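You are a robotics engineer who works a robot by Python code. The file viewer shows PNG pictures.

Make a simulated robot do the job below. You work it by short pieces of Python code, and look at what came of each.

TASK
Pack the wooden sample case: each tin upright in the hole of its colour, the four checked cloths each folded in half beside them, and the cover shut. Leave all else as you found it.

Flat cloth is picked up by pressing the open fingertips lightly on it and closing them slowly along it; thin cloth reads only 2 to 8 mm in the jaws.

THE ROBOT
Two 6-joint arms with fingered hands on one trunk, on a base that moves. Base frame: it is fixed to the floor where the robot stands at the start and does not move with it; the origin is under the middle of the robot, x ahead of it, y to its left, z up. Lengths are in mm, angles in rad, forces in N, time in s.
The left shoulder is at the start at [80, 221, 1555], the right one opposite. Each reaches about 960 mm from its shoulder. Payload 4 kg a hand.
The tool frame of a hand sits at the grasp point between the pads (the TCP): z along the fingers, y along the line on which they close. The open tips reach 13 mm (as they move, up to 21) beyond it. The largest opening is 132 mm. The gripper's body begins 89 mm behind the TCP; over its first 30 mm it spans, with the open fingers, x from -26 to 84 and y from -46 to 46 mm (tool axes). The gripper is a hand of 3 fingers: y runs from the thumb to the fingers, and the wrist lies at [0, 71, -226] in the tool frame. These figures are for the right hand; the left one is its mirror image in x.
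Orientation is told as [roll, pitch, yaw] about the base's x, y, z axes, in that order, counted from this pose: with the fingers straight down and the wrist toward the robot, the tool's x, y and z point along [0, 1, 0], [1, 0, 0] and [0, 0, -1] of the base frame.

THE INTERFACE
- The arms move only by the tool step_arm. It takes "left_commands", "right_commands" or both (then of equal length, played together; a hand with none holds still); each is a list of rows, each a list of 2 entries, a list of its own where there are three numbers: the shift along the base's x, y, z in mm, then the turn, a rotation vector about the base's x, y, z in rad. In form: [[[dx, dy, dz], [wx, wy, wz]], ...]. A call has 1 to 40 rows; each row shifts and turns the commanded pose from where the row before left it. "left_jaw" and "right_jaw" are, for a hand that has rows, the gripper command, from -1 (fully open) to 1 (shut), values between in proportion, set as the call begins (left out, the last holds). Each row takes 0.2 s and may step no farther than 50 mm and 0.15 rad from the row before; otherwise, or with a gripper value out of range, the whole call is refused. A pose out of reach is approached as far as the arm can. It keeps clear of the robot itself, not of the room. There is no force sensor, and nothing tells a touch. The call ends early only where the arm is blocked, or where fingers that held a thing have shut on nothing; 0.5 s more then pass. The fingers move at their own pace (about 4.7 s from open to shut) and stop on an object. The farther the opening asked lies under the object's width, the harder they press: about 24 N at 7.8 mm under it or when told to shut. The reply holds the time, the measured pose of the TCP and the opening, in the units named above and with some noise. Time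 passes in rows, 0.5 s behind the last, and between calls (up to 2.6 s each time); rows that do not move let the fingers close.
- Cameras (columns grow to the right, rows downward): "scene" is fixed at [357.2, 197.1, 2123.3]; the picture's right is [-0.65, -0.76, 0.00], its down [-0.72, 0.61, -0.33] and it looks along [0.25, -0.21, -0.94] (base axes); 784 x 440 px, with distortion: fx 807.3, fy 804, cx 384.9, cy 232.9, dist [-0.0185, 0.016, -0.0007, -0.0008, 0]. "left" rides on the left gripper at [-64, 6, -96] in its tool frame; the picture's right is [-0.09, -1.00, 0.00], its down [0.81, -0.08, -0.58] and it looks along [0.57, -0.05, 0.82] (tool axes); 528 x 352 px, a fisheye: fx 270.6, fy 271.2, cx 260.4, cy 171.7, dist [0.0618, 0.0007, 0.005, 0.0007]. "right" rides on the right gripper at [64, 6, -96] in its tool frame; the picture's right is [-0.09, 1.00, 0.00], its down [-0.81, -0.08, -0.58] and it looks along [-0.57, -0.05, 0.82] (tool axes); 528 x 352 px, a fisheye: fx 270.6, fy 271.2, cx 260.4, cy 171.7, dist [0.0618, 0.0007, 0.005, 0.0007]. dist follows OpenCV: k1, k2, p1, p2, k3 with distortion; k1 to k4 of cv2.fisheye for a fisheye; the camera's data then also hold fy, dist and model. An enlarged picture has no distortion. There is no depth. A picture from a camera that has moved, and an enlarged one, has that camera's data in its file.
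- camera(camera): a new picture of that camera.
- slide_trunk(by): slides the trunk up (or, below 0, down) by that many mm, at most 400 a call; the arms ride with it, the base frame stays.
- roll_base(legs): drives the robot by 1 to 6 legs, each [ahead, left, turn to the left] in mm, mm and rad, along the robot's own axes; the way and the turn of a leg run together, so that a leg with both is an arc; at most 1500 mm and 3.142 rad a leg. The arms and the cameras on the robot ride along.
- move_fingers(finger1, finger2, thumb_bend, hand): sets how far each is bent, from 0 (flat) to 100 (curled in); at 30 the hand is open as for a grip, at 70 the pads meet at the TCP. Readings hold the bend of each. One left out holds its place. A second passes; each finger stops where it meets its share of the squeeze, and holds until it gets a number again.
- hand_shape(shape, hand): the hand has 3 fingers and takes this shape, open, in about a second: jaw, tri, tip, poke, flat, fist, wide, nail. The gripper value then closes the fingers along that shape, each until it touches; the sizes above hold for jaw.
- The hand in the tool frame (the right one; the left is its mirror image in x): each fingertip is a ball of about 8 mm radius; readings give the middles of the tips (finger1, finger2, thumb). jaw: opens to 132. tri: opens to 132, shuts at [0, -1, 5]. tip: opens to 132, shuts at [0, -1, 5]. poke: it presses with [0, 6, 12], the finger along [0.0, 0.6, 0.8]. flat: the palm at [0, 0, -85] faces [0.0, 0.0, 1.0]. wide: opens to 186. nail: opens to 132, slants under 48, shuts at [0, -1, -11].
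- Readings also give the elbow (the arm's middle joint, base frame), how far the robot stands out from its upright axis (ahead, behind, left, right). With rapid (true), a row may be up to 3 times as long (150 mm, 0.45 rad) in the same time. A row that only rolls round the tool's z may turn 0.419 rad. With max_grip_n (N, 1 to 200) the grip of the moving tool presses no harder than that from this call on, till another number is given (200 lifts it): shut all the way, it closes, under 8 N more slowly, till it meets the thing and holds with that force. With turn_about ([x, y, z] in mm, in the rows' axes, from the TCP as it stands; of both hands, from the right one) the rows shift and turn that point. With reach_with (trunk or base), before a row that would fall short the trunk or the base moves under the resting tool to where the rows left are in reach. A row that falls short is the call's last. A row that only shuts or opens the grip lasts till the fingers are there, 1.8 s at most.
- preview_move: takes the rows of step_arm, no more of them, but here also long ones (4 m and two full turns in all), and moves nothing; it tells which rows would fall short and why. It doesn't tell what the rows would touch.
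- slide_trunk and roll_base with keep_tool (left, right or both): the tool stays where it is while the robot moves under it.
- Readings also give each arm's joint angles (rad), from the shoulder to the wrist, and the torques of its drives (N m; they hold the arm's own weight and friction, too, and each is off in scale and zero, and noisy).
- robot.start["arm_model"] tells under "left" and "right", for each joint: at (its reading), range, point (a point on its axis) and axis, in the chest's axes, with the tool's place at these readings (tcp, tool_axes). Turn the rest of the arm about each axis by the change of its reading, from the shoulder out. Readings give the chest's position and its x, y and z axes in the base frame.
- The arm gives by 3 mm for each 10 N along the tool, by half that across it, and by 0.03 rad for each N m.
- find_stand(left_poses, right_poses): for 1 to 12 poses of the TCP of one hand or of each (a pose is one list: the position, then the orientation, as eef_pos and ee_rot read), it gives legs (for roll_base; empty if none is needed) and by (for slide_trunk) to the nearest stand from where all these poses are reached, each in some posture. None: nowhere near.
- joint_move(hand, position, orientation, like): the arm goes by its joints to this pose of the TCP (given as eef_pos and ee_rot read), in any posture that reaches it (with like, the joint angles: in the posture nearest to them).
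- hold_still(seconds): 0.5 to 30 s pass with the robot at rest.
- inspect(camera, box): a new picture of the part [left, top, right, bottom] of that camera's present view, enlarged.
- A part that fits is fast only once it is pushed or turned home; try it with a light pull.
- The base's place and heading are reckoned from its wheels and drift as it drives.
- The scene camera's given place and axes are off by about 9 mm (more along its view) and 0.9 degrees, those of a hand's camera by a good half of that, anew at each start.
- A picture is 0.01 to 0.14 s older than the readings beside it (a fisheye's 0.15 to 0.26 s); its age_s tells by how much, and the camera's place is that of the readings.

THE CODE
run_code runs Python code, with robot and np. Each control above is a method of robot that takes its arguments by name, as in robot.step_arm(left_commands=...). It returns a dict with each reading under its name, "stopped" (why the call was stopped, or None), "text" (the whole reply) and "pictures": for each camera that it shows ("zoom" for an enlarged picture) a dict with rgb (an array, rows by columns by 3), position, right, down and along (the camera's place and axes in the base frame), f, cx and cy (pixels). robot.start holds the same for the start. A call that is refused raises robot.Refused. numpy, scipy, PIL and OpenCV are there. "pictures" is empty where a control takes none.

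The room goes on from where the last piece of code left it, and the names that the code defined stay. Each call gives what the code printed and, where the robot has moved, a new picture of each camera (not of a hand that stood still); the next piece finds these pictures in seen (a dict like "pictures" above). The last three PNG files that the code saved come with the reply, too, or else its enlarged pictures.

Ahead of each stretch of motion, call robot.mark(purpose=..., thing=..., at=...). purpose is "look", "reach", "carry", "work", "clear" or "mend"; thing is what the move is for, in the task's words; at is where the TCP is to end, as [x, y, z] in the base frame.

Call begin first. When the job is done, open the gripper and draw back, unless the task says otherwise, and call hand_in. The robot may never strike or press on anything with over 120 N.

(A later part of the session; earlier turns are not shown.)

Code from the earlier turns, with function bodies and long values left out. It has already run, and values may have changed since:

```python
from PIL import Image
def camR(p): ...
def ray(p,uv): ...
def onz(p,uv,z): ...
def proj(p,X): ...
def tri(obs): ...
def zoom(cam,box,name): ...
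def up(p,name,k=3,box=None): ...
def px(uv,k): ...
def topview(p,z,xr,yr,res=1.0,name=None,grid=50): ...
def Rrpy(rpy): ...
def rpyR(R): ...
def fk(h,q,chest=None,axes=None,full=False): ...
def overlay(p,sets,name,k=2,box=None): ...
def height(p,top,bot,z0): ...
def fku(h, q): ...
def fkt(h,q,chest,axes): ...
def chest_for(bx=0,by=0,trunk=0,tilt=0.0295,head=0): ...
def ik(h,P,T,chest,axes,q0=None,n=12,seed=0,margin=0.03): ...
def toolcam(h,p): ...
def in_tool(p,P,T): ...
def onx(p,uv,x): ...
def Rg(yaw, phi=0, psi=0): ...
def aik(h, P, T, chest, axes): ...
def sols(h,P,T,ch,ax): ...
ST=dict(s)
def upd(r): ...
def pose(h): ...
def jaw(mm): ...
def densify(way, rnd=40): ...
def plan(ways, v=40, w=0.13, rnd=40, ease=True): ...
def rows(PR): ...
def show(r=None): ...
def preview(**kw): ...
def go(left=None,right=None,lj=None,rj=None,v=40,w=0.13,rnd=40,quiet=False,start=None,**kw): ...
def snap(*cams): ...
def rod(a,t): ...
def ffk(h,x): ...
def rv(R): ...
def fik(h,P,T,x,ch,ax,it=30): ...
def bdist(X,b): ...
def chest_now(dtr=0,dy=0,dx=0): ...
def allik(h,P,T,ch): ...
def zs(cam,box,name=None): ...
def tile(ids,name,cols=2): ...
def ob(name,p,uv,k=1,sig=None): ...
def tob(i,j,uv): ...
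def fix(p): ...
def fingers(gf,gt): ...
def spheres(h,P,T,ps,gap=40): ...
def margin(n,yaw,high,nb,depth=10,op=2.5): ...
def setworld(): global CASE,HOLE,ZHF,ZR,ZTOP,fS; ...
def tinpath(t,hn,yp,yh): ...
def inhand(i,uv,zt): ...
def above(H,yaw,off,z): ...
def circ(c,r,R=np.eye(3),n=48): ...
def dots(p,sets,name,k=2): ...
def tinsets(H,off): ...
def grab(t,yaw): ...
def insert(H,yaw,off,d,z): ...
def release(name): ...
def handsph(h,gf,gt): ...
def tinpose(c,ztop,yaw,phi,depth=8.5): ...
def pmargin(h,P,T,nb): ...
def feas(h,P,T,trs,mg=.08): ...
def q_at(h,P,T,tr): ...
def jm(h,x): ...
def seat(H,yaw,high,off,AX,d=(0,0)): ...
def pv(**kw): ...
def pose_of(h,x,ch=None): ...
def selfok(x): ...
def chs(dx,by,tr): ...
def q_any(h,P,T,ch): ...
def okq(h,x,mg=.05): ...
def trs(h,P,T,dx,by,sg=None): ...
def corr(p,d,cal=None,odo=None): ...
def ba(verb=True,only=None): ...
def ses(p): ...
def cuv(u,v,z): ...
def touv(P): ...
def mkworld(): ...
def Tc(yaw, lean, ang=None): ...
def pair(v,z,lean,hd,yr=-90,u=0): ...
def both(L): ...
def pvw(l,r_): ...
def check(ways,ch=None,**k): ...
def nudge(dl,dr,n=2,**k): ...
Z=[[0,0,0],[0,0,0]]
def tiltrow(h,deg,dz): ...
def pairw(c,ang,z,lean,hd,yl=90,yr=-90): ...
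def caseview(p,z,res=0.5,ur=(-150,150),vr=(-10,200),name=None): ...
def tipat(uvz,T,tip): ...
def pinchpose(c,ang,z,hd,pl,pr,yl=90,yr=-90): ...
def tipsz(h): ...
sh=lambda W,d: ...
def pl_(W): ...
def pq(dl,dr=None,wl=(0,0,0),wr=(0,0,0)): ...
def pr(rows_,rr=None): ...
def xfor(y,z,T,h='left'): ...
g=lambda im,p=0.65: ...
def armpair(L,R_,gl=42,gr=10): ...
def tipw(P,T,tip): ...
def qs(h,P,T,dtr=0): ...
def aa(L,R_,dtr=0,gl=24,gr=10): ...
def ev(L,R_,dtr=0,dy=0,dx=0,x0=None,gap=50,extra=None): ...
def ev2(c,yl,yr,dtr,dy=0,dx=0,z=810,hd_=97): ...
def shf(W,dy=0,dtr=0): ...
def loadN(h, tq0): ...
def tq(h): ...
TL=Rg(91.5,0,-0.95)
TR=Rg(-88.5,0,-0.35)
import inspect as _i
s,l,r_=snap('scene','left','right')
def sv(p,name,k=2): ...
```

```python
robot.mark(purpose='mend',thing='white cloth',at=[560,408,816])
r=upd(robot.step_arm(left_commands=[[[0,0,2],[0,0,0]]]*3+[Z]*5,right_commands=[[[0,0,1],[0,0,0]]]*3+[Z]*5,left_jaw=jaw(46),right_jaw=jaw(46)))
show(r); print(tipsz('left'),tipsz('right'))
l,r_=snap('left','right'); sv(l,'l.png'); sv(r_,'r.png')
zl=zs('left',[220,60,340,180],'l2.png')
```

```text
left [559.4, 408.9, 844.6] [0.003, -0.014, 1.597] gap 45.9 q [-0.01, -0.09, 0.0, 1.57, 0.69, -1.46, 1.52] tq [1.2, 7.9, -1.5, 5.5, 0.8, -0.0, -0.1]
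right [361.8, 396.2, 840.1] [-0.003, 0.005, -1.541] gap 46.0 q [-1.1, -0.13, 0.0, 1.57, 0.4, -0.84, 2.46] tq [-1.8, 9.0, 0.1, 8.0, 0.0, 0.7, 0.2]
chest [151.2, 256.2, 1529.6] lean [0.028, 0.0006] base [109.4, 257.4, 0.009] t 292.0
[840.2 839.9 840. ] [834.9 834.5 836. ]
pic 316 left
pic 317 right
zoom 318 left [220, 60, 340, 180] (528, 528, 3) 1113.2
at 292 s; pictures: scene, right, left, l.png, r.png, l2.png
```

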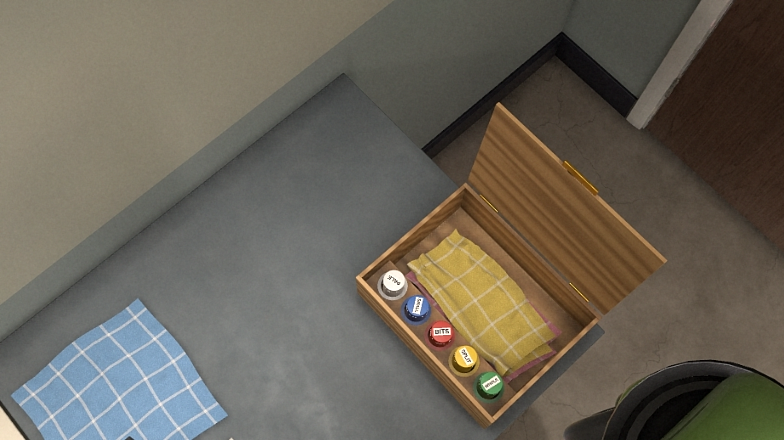

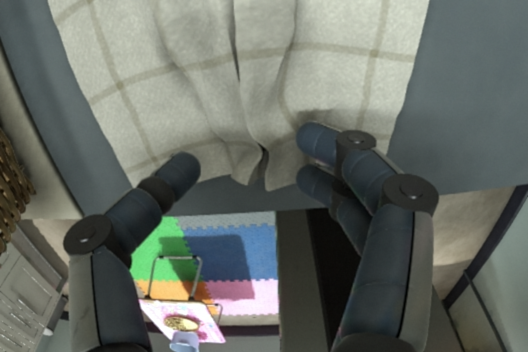

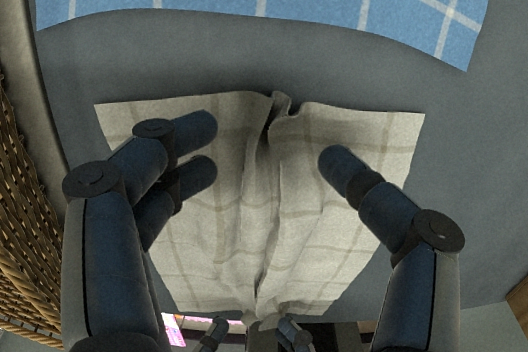

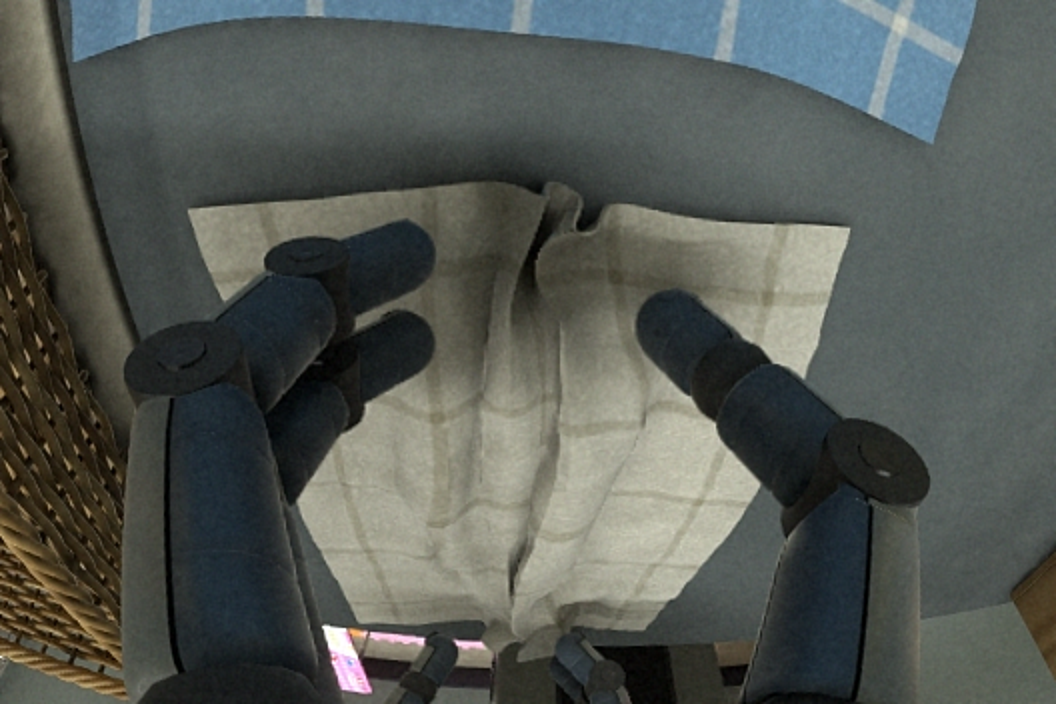

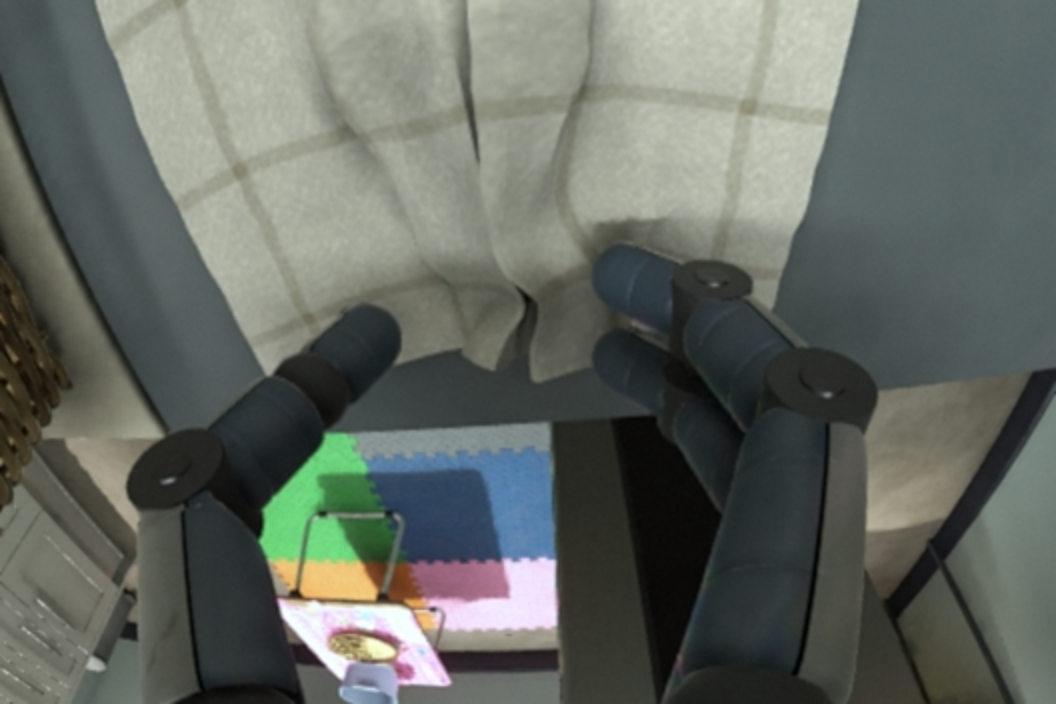

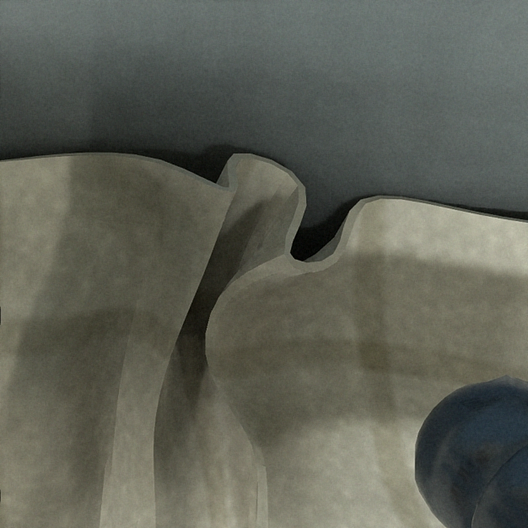

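```python
a=topview(fix(l),805,(320,620),(280,540),0.4,None,25)
b=topview(fix(r_),805,(320,620),(280,540),0.4,None,25)
Image.fromarray(np.hstack([a,b])).save('t.png')
a=topview(fix(l),820,(320,620),(280,540),0.4,None,25)
b=topview(fix(r_),820,(320,620),(280,540),0.4,None,25)
Image.fromarray(np.hstack([a,b])).save('t2.png')
print(fix(l)['position'],fix(r_)['position'])
```

```text
[623.99 420.67 943.51] [437.57 388.52 942.73]
at 292 s; pictures: t.png, t2.png
```

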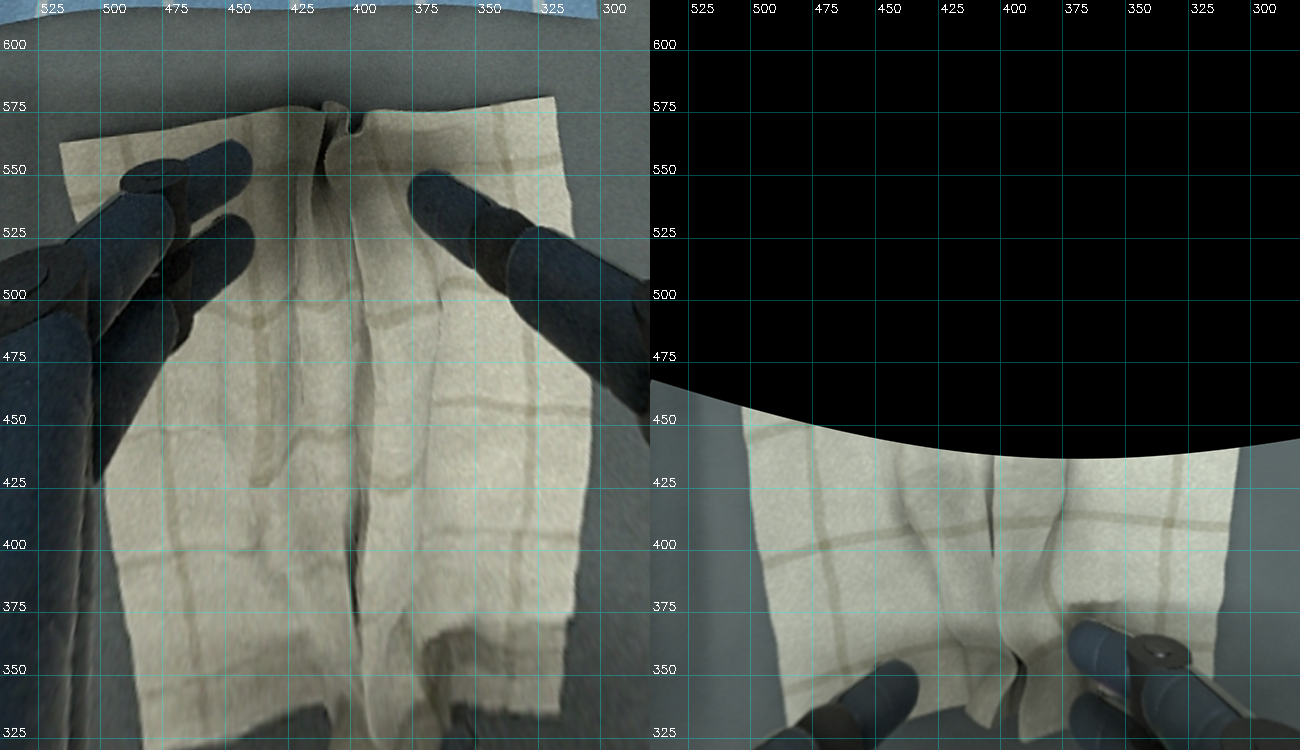

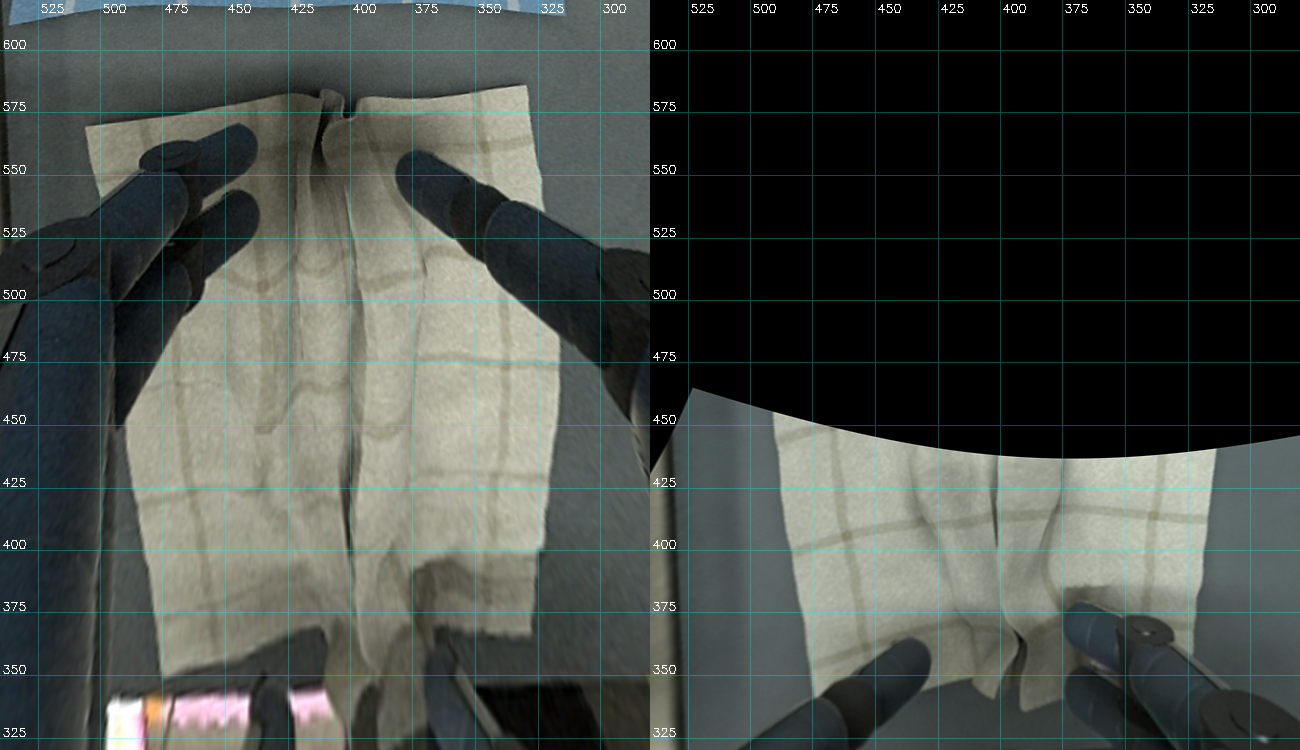

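```python
robot.mark(purpose='mend',thing='white cloth',at=[560,409,814])
L=[(np.array([559.5,409,821.]),TL)]; R_=[(np.array([362,396,821.]),TR)]
print(pvw(L,R_))
go(left=L,right=R_,lj=54,rj=54,v=6)
q0={h:tq(h) for h in('left','right')}
print(tipsz('left'),tipsz('right'))
dl=813.5-pose('left')[0][2]; dr=813.5-pose('right')[0][2]
r=upd(robot.step_arm(left_commands=[[[0,0,dl/2],[0,0,0]]]*2,right_commands=[[[0,0,dr/2],[0,0,0]]]*2))
show(r); print(tipsz('left'),tipsz('right'),[loadN(h,q0[h]) for h in q0])
l,r_=snap('left','right'); sv(l,'l.png'); sv(r_,'r.png')
```

```text
every row is in reach
left [559.2, 408.7, 820.8] [0.003, -0.014, 1.597] gap 53.4 q [-0.01, -0.07, 0.0, 1.48, 0.7, -1.4, 1.47] tq [0.8, 8.6, -1.4, 5.1, 0.9, -0.0, -0.1]
right [362.0, 395.8, 821.3] [-0.002, -0.007, -1.545] gap 54.2 q [-1.1, -0.11, 0.0, 1.5, 0.41, -0.79, 2.44] tq [-2.9, 9.5, 0.5, 7.4, -0.2, 0.6, 0.2]
chest [151.3, 256.3, 1529.6] lean [0.0281, 0.0007] base [109.4, 257.4, 0.009] t 293.4
 err left [-0.3 -0.3 -0.2] [-0.003, 0.003, 0.0] rows 5
 err right [ 0.  -0.2  0.3] [-0.001, 0.002, -0.0] rows 5
[816.3 816.3 815.8] [816.  816.9 817. ]
left [559.5, 408.3, 815.0] [0.002, -0.012, 1.597] gap 53.3 q [-0.01, -0.07, 0.0, 1.45, 0.7, -1.39, 1.46] tq [1.1, 7.8, -1.4, 4.0, 0.9, -0.1, -0.1]
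right [362.1, 396.3, 814.8] [-0.002, -0.005, -1.546] gap 54.2 q [-1.1, -0.11, 0.0, 1.47, 0.42, -0.77, 2.43] tq [-2.5, 7.9, -1.0, 6.5, 0.1, 0.8, 0.1]
chest [150.7, 256.2, 1529.8] lean [0.0277, 0.0006] base [109.4, 257.4, 0.009] t 294.2
[811.  810.4 810.8] [809.5 809.6 810.5] [array([-0.2, -0.3,  3.3]), array([-0.2,  1.1,  1.8])]
pic 319 left
pic 320 right
at 294 s; pictures: scene, right, left, l.png, r.png
```

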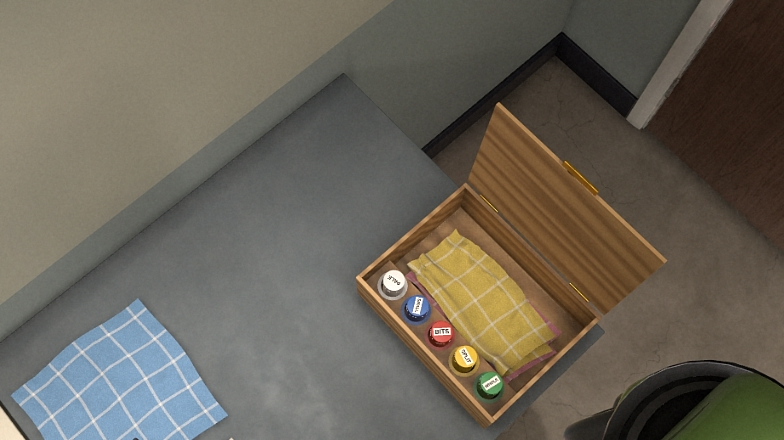

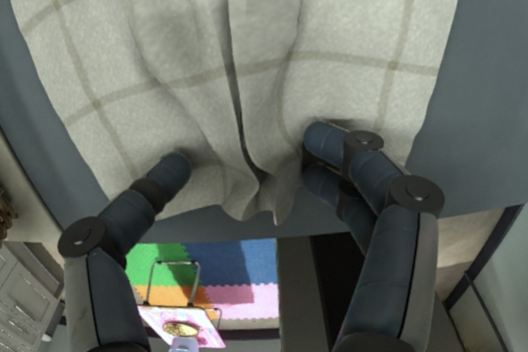

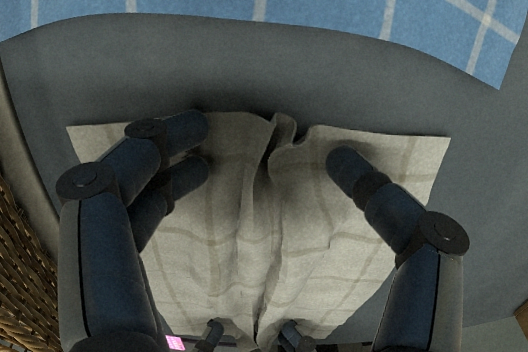

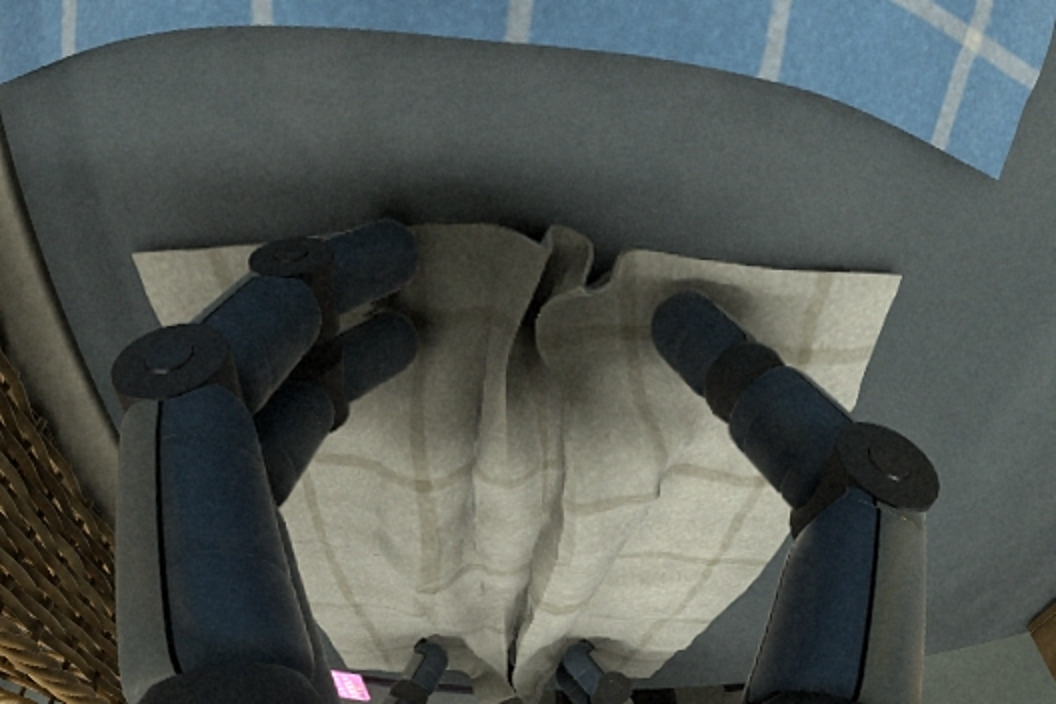

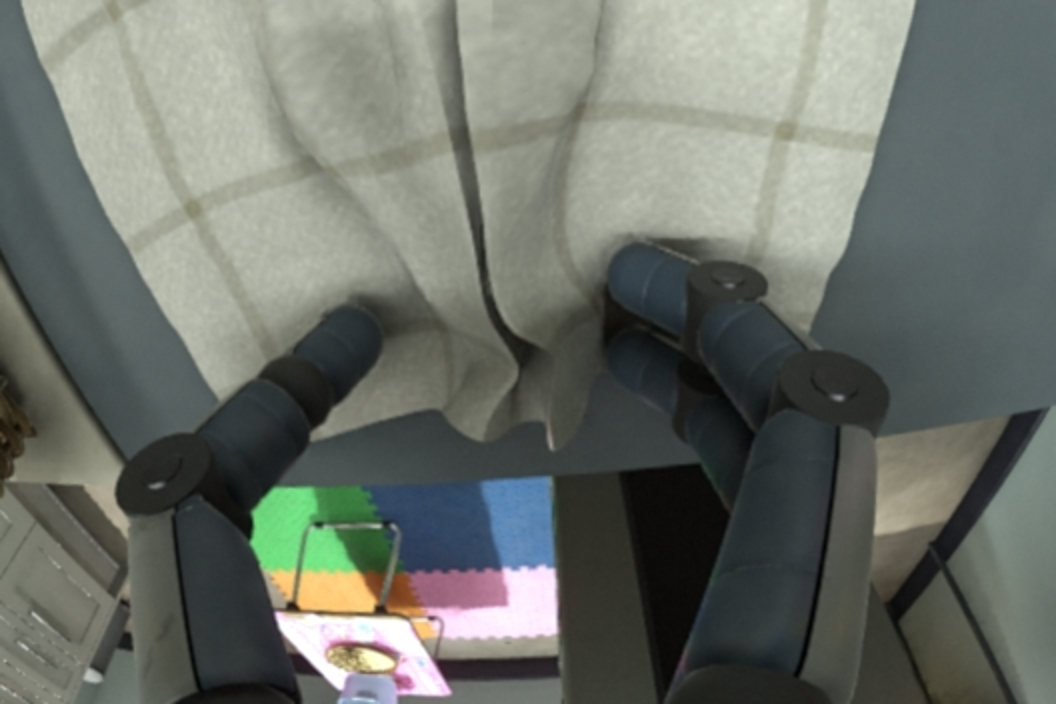

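```python
robot.mark(purpose='mend',thing='white cloth',at=[560,418,814])
Lr=[[[0,1.5,-0.5],[0,0,0]]]+[[[0,1.5,0],[0,0,0]]]*5+[Z]*3
Rr=[[[0,1.1,-0.8],[0,0,0]]]+[[[0,1.1,0],[0,0,0]]]*8
r=upd(robot.step_arm(left_commands=Lr,right_commands=Rr,left_jaw=jaw(86),right_jaw=jaw(100)))
show(r); print(tipsz('left'),tipsz('right'),[loadN(h,q0[h]) for h in q0])
l,r_=snap('left','right'); sv(l,'l.png'); sv(r_,'r.png')
a=topview(fix(l),805,(320,620),(270,560),0.45,None,25)
b=topview(fix(r_),805,(320,620),(270,560),0.45,None,25)
Image.fromarray(np.hstack([a,b])).save('t.png')
```

```text
left [559.5, 417.5, 814.5] [0.002, -0.014, 1.597] gap 37.6 q [0.02, -0.07, 0.0, 1.45, 0.7, -1.41, 1.44] tq [1.1, 6.8, -1.5, 4.4, 0.5, -0.0, -0.1]
right [362.4, 404.9, 814.6] [0.0, -0.007, -1.546] gap 79.6 q [-1.11, -0.08, 0.0, 1.45, 0.4, -0.77, 2.45] tq [-3.3, 7.8, 0.4, 5.9, 0.3, 0.7, 0.2]
chest [150.5, 255.4, 1529.7] lean [0.0275, 0.0001] base [109.4, 257.3, 0.009] t 296.6
[809.5 809.5 810.8] [809.6 809.6 810.7] [array([ 1.7, -1.1,  1.3]), array([ 0.9, -1. ,  4.6])]
pic 321 left
pic 322 right
at 297 s; pictures: scene, right, left, l.png, r.png, t.png
```

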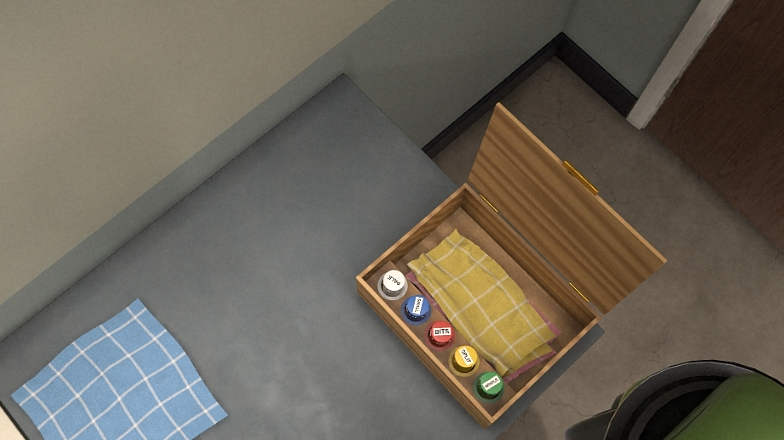

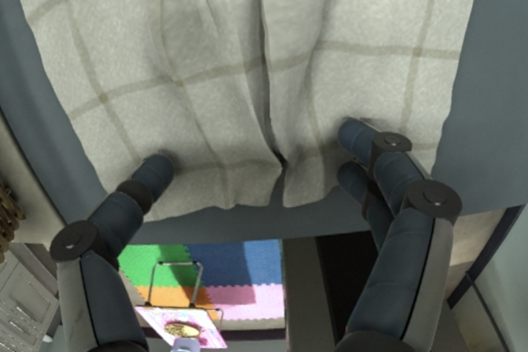

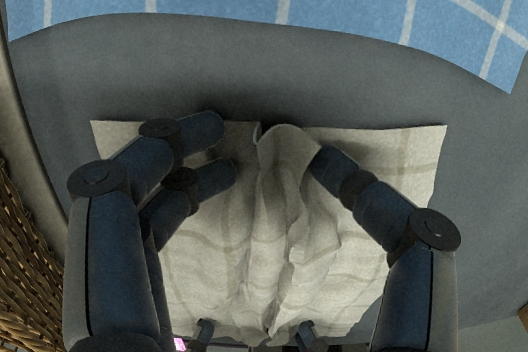

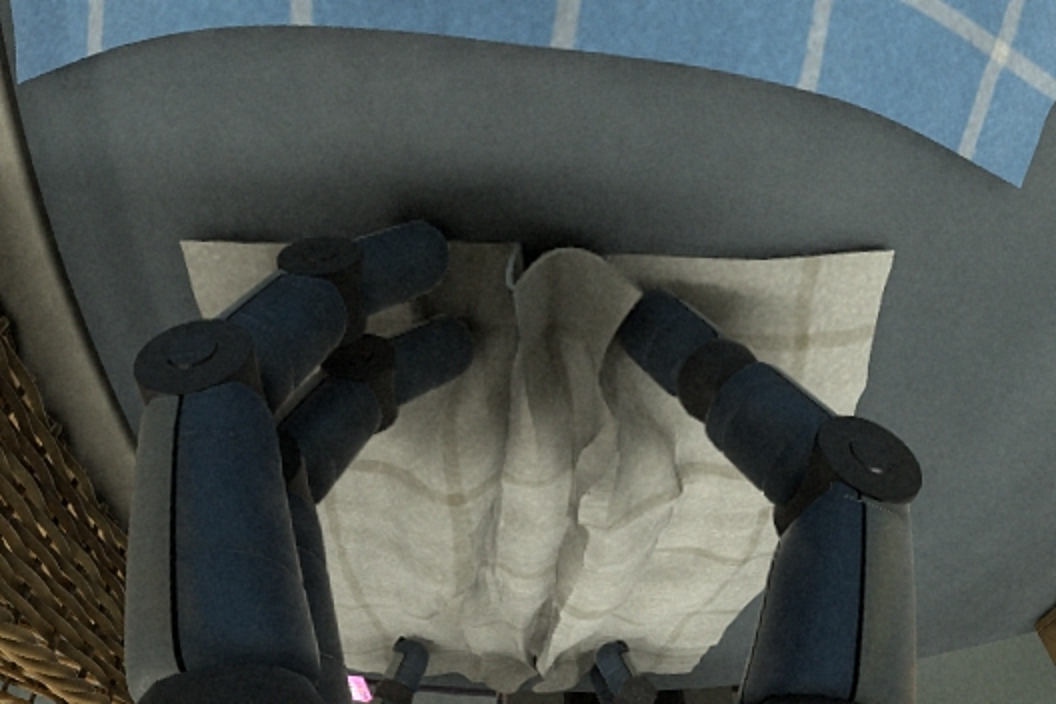

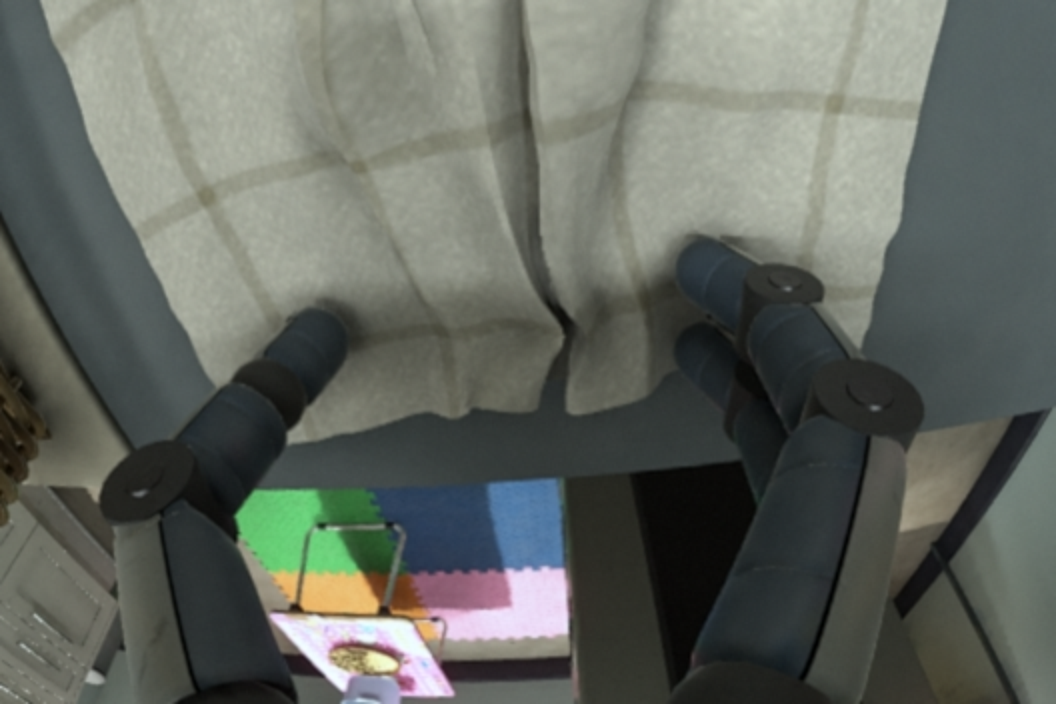

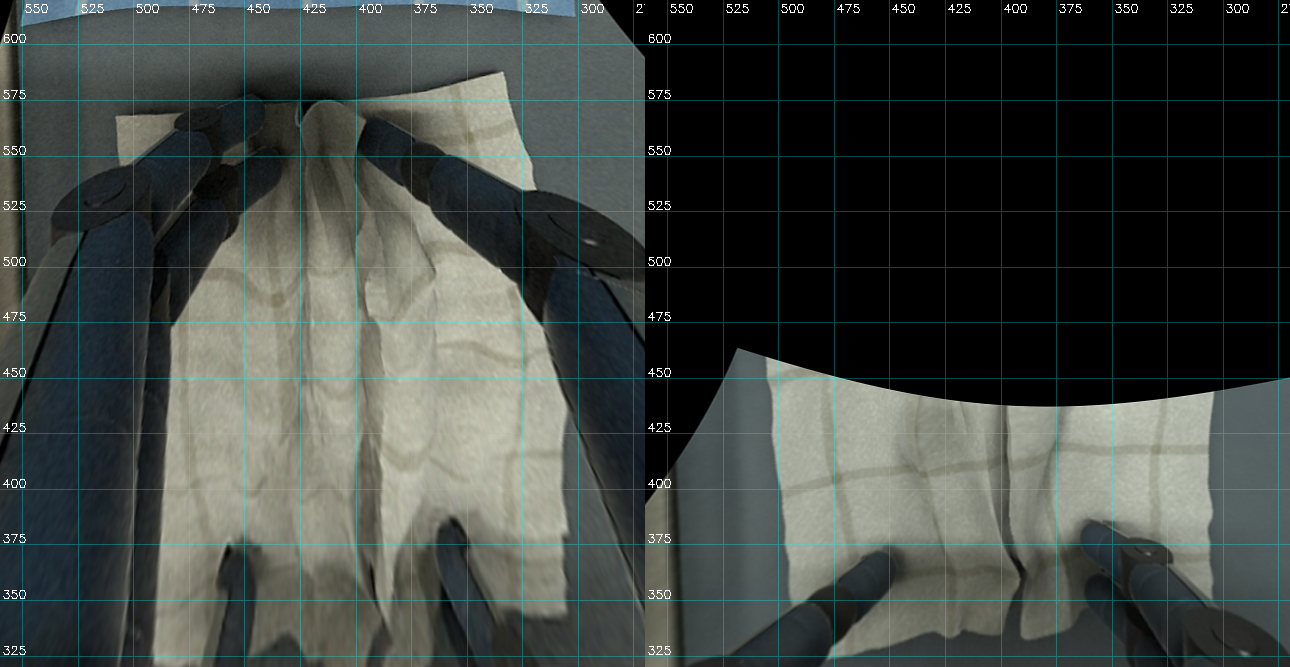

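```python
print(r['text'][:3000])
zl=zs('left',[200,90,360,250],'l2.png')
```

```text
t: 296.6
left_eef_pos: [559.5, 417.5, 814.5]
left_ee_rot: [0.002, -0.014, 1.597]
left_finger_gap: 37.6
left_shape: jaw
left_bend: [58.0, 62.0, 58.0]
left_fingertips: [[-12.0, 28.7, 5.4], [12.2, 20.3, 5.3], [-0.2, -27.9, 3.3]]
left_joint angles: [0.019, -0.066, 0.0, 1.45, 0.696, -1.407, 1.436]
left_joint torques: [1.09, 6.8, -1.47, 4.37, 0.54, -0.02, -0.07]
left_elbow: [200.0, 477.0, 1150.0]
right_eef_pos: [362.4, 404.9, 814.6]
right_ee_rot: [0.0, -0.007, -1.546]
right_finger_gap: 79.6
right_shape: jaw
right_bend: [44.0, 43.0, 48.0]
right_fingertips: [[12.2, 50.0, 5.4], [-11.6, 51.6, 5.4], [0.0, -44.7, 3.6]]
right_joint angles: [-1.114, -0.082, 0.0, 1.45, 0.403, -0.766, 2.45]
right_joint torques: [-3.26, 7.82, 0.41, 5.86, 0.31, 0.69, 0.16]
right_elbow: [193.0, 40.9, 1150.0]
left joints allow a turn about the tool's z of: [3.491, -1.222]
right joints allow a turn about the tool's z of: [0.349, -1.396]
trunk travel left (down, up): [-779.0, 61.0]
robot x, y, heading: [109.4, 257.3, 0.009]
stands out: [540.0, 290.0, 290.0, 320.0]
chest position: [150.5, 255.4, 1529.7]
chest axes: [[0.9996, 0.0056, -0.0275], [-0.0056, 1.0, 0.0], [0.0275, 0.0001, 0.9996]]
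zoom 323 left [200, 90, 360, 250] (528, 528, 3) 840.3
at 297 s; pictures: l2.png
```

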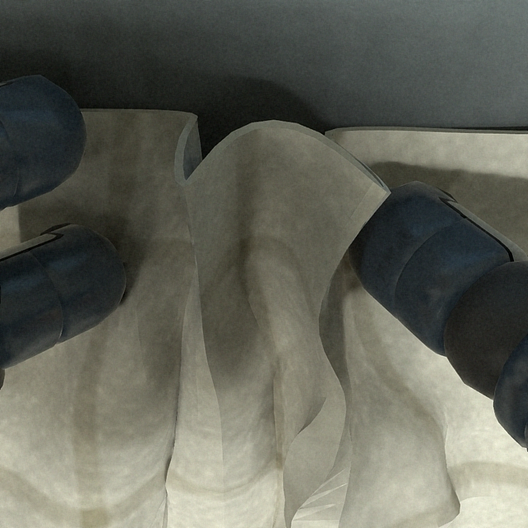

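```python
r=upd(robot.step_arm(left_commands=[[[0,0,0.75],[0,0,0]]]*2+[Z]*5,right_commands=[[[0,0,0.75],[0,0,0]]]*2+[Z]*5))
show(r); print(tipsz('left'),tipsz('right'),[loadN(h,q0[h]) for h in q0]); print(ST['left_fingertips'],ST['right_fingertips'])
l,r_=snap('left','right'); sv(l,'l.png'); sv(r_,'r.png')
a=topview(fix(l),805,(320,620),(270,560),0.45,None,25)
b=topview(fix(r_),805,(320,620),(270,560),0.45,None,25)
Image.fromarray(np.hstack([a,b])).save('t.png')
```

```text
left [559.6, 417.7, 815.2] [0.0, -0.016, 1.595] gap 36.4 q [0.02, -0.07, 0.0, 1.46, 0.69, -1.41, 1.44] tq [1.2, 8.1, -1.7, 4.6, 0.6, 0.3, -0.2]
right [361.8, 405.6, 814.7] [-0.002, -0.007, -1.546] gap 77.4 q [-1.12, -0.08, 0.0, 1.45, 0.4, -0.77, 2.45] tq [-2.5, 9.8, 1.0, 6.8, 0.2, 1.1, 0.2]
chest [150.6, 256.0, 1529.7] lean [0.0277, 0.0005] base [109.4, 257.4, 0.009] t 298.1
[810.3 810.2 810.8] [810.  809.9 809.7] [array([-0.4, -0.9,  2.2]), array([-1.3, -2.3,  3.8])]
[[-12.0, 28.7, 5.4], [12.2, 20.3, 5.3], [-0.5, -27.9, 4.0]] [[11.6, 47.8, 5.0], [-12.0, 50.4, 5.2], [0.4, -46.0, 4.7]]
pic 324 left
pic 325 right
at 298 s; pictures: scene, l.png, r.png, t.png
```

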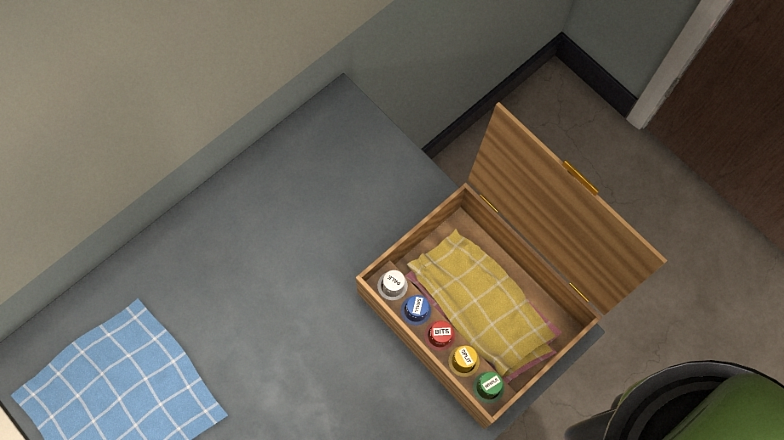

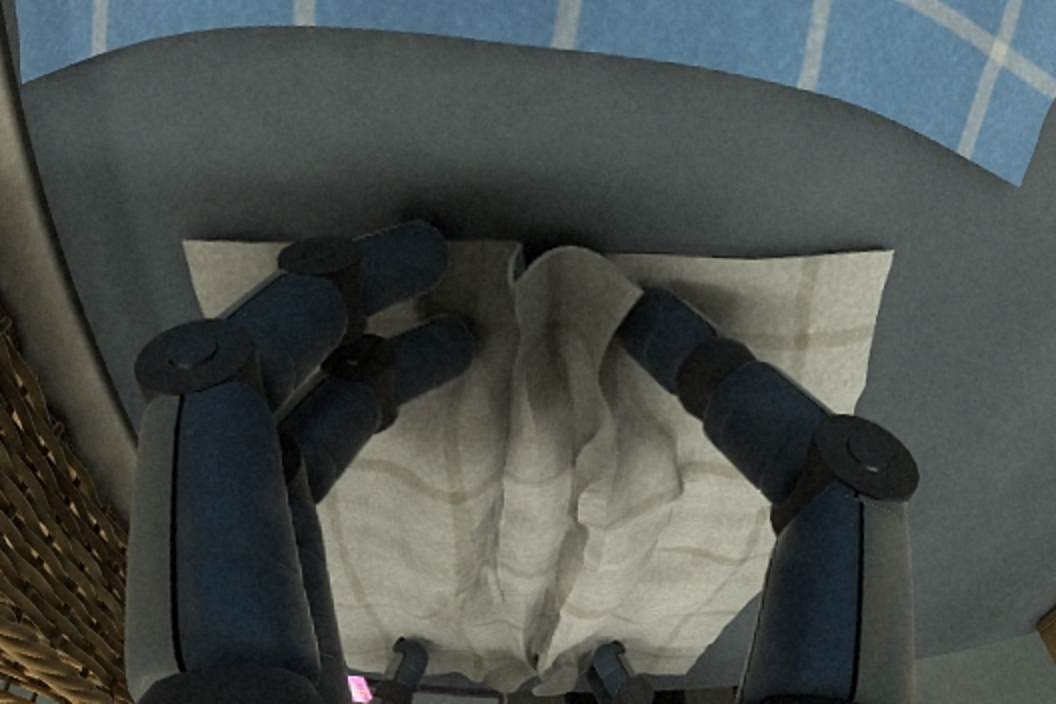

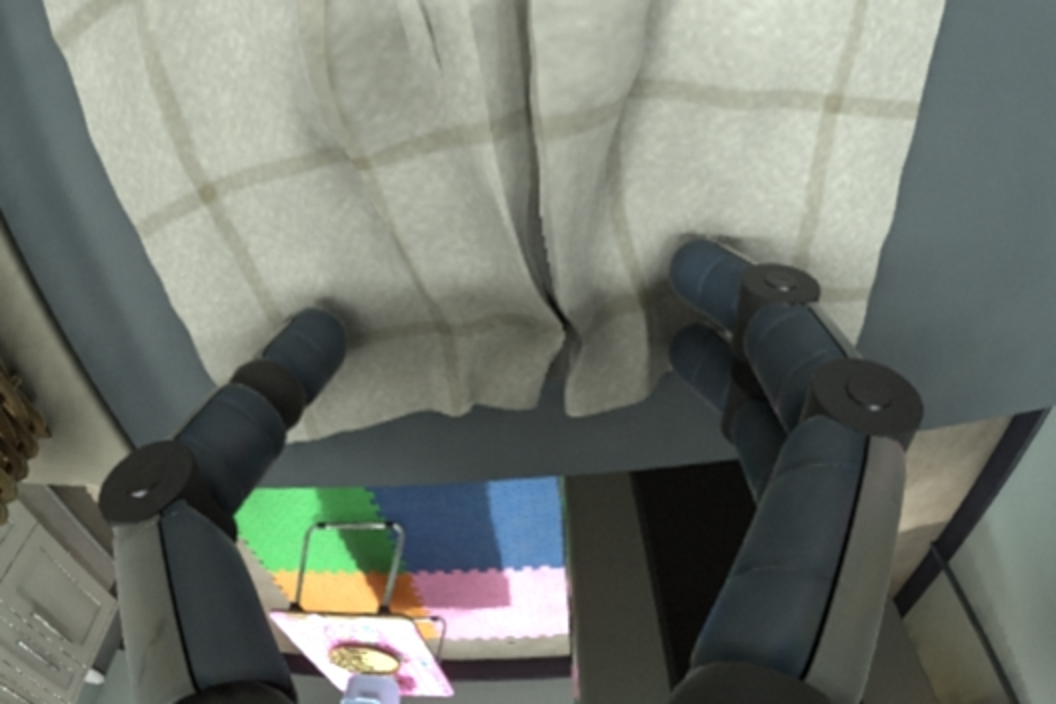

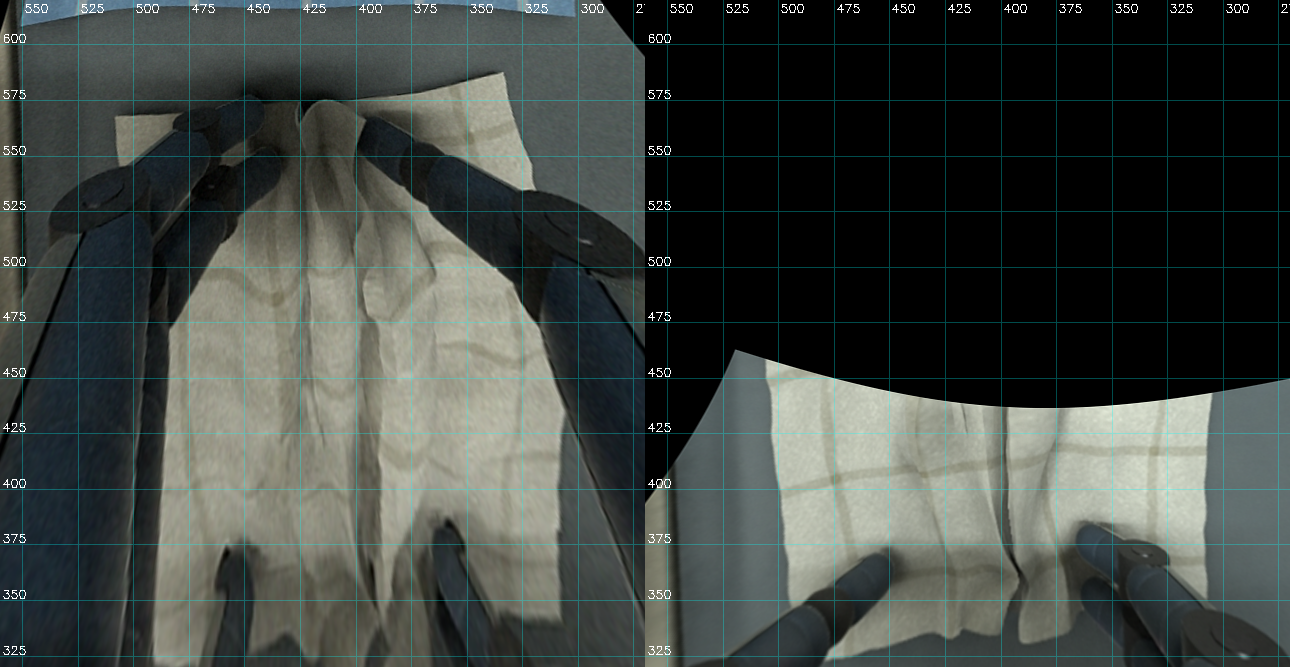

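```python
r=upd(robot.step_arm(left_commands=[[[0,0,1.0],[0,0,0]]]+[Z]*2,right_commands=[[[0,0,1.2],[0,0,0]]]+[Z]*2,left_jaw=jaw(84),right_jaw=jaw(118)))
show(r); print(tipsz('left'),tipsz('right'),[loadN(h,q0[h]) for h in q0]); print(ST['left_fingertips'],ST['right_fingertips'])
l,r_=snap('left','right'); sv(l,'l.png'); sv(r_,'r.png')
a=topview(fix(l),805,(320,620),(270,560),0.45,None,25)
b=topview(fix(r_),805,(320,620),(270,560),0.45,None,25)
Image.fromarray(np.hstack([a,b])).save('t.png')
```

```text
left [559.5, 417.6, 815.4] [-0.002, -0.019, 1.597] gap 84.5 q [0.01, -0.07, 0.0, 1.46, 0.69, -1.4, 1.44] tq [1.3, 7.6, -1.2, 5.1, 0.8, -0.0, -0.1]
right [362.1, 406.0, 815.4] [-0.002, -0.007, -1.545] gap 117.3 q [-1.12, -0.08, 0.0, 1.45, 0.4, -0.77, 2.45] tq [-2.9, 8.6, 0.4, 8.2, -0.0, 0.7, 0.2]
chest [151.2, 256.4, 1529.6] lean [0.0281, 0.0007] base [109.4, 257.4, 0.009] t 299.3
[811.2 811.3 810.3] [809.4 810.9 811.3] [array([ 1.7, -1.4, -1.1]), array([ 1.2,  3.1, -4.3])]
[[-12.1, 48.7, 5.2], [12.6, 49.9, 5.0], [-0.5, -53.2, 4.1]] [[12.3, 67.7, 6.4], [-11.6, 66.8, 5.0], [0.2, -68.3, 3.6]]
pic 326 left
pic 327 right
at 299 s; pictures: scene, right, left, l.png, r.png, t.png
```

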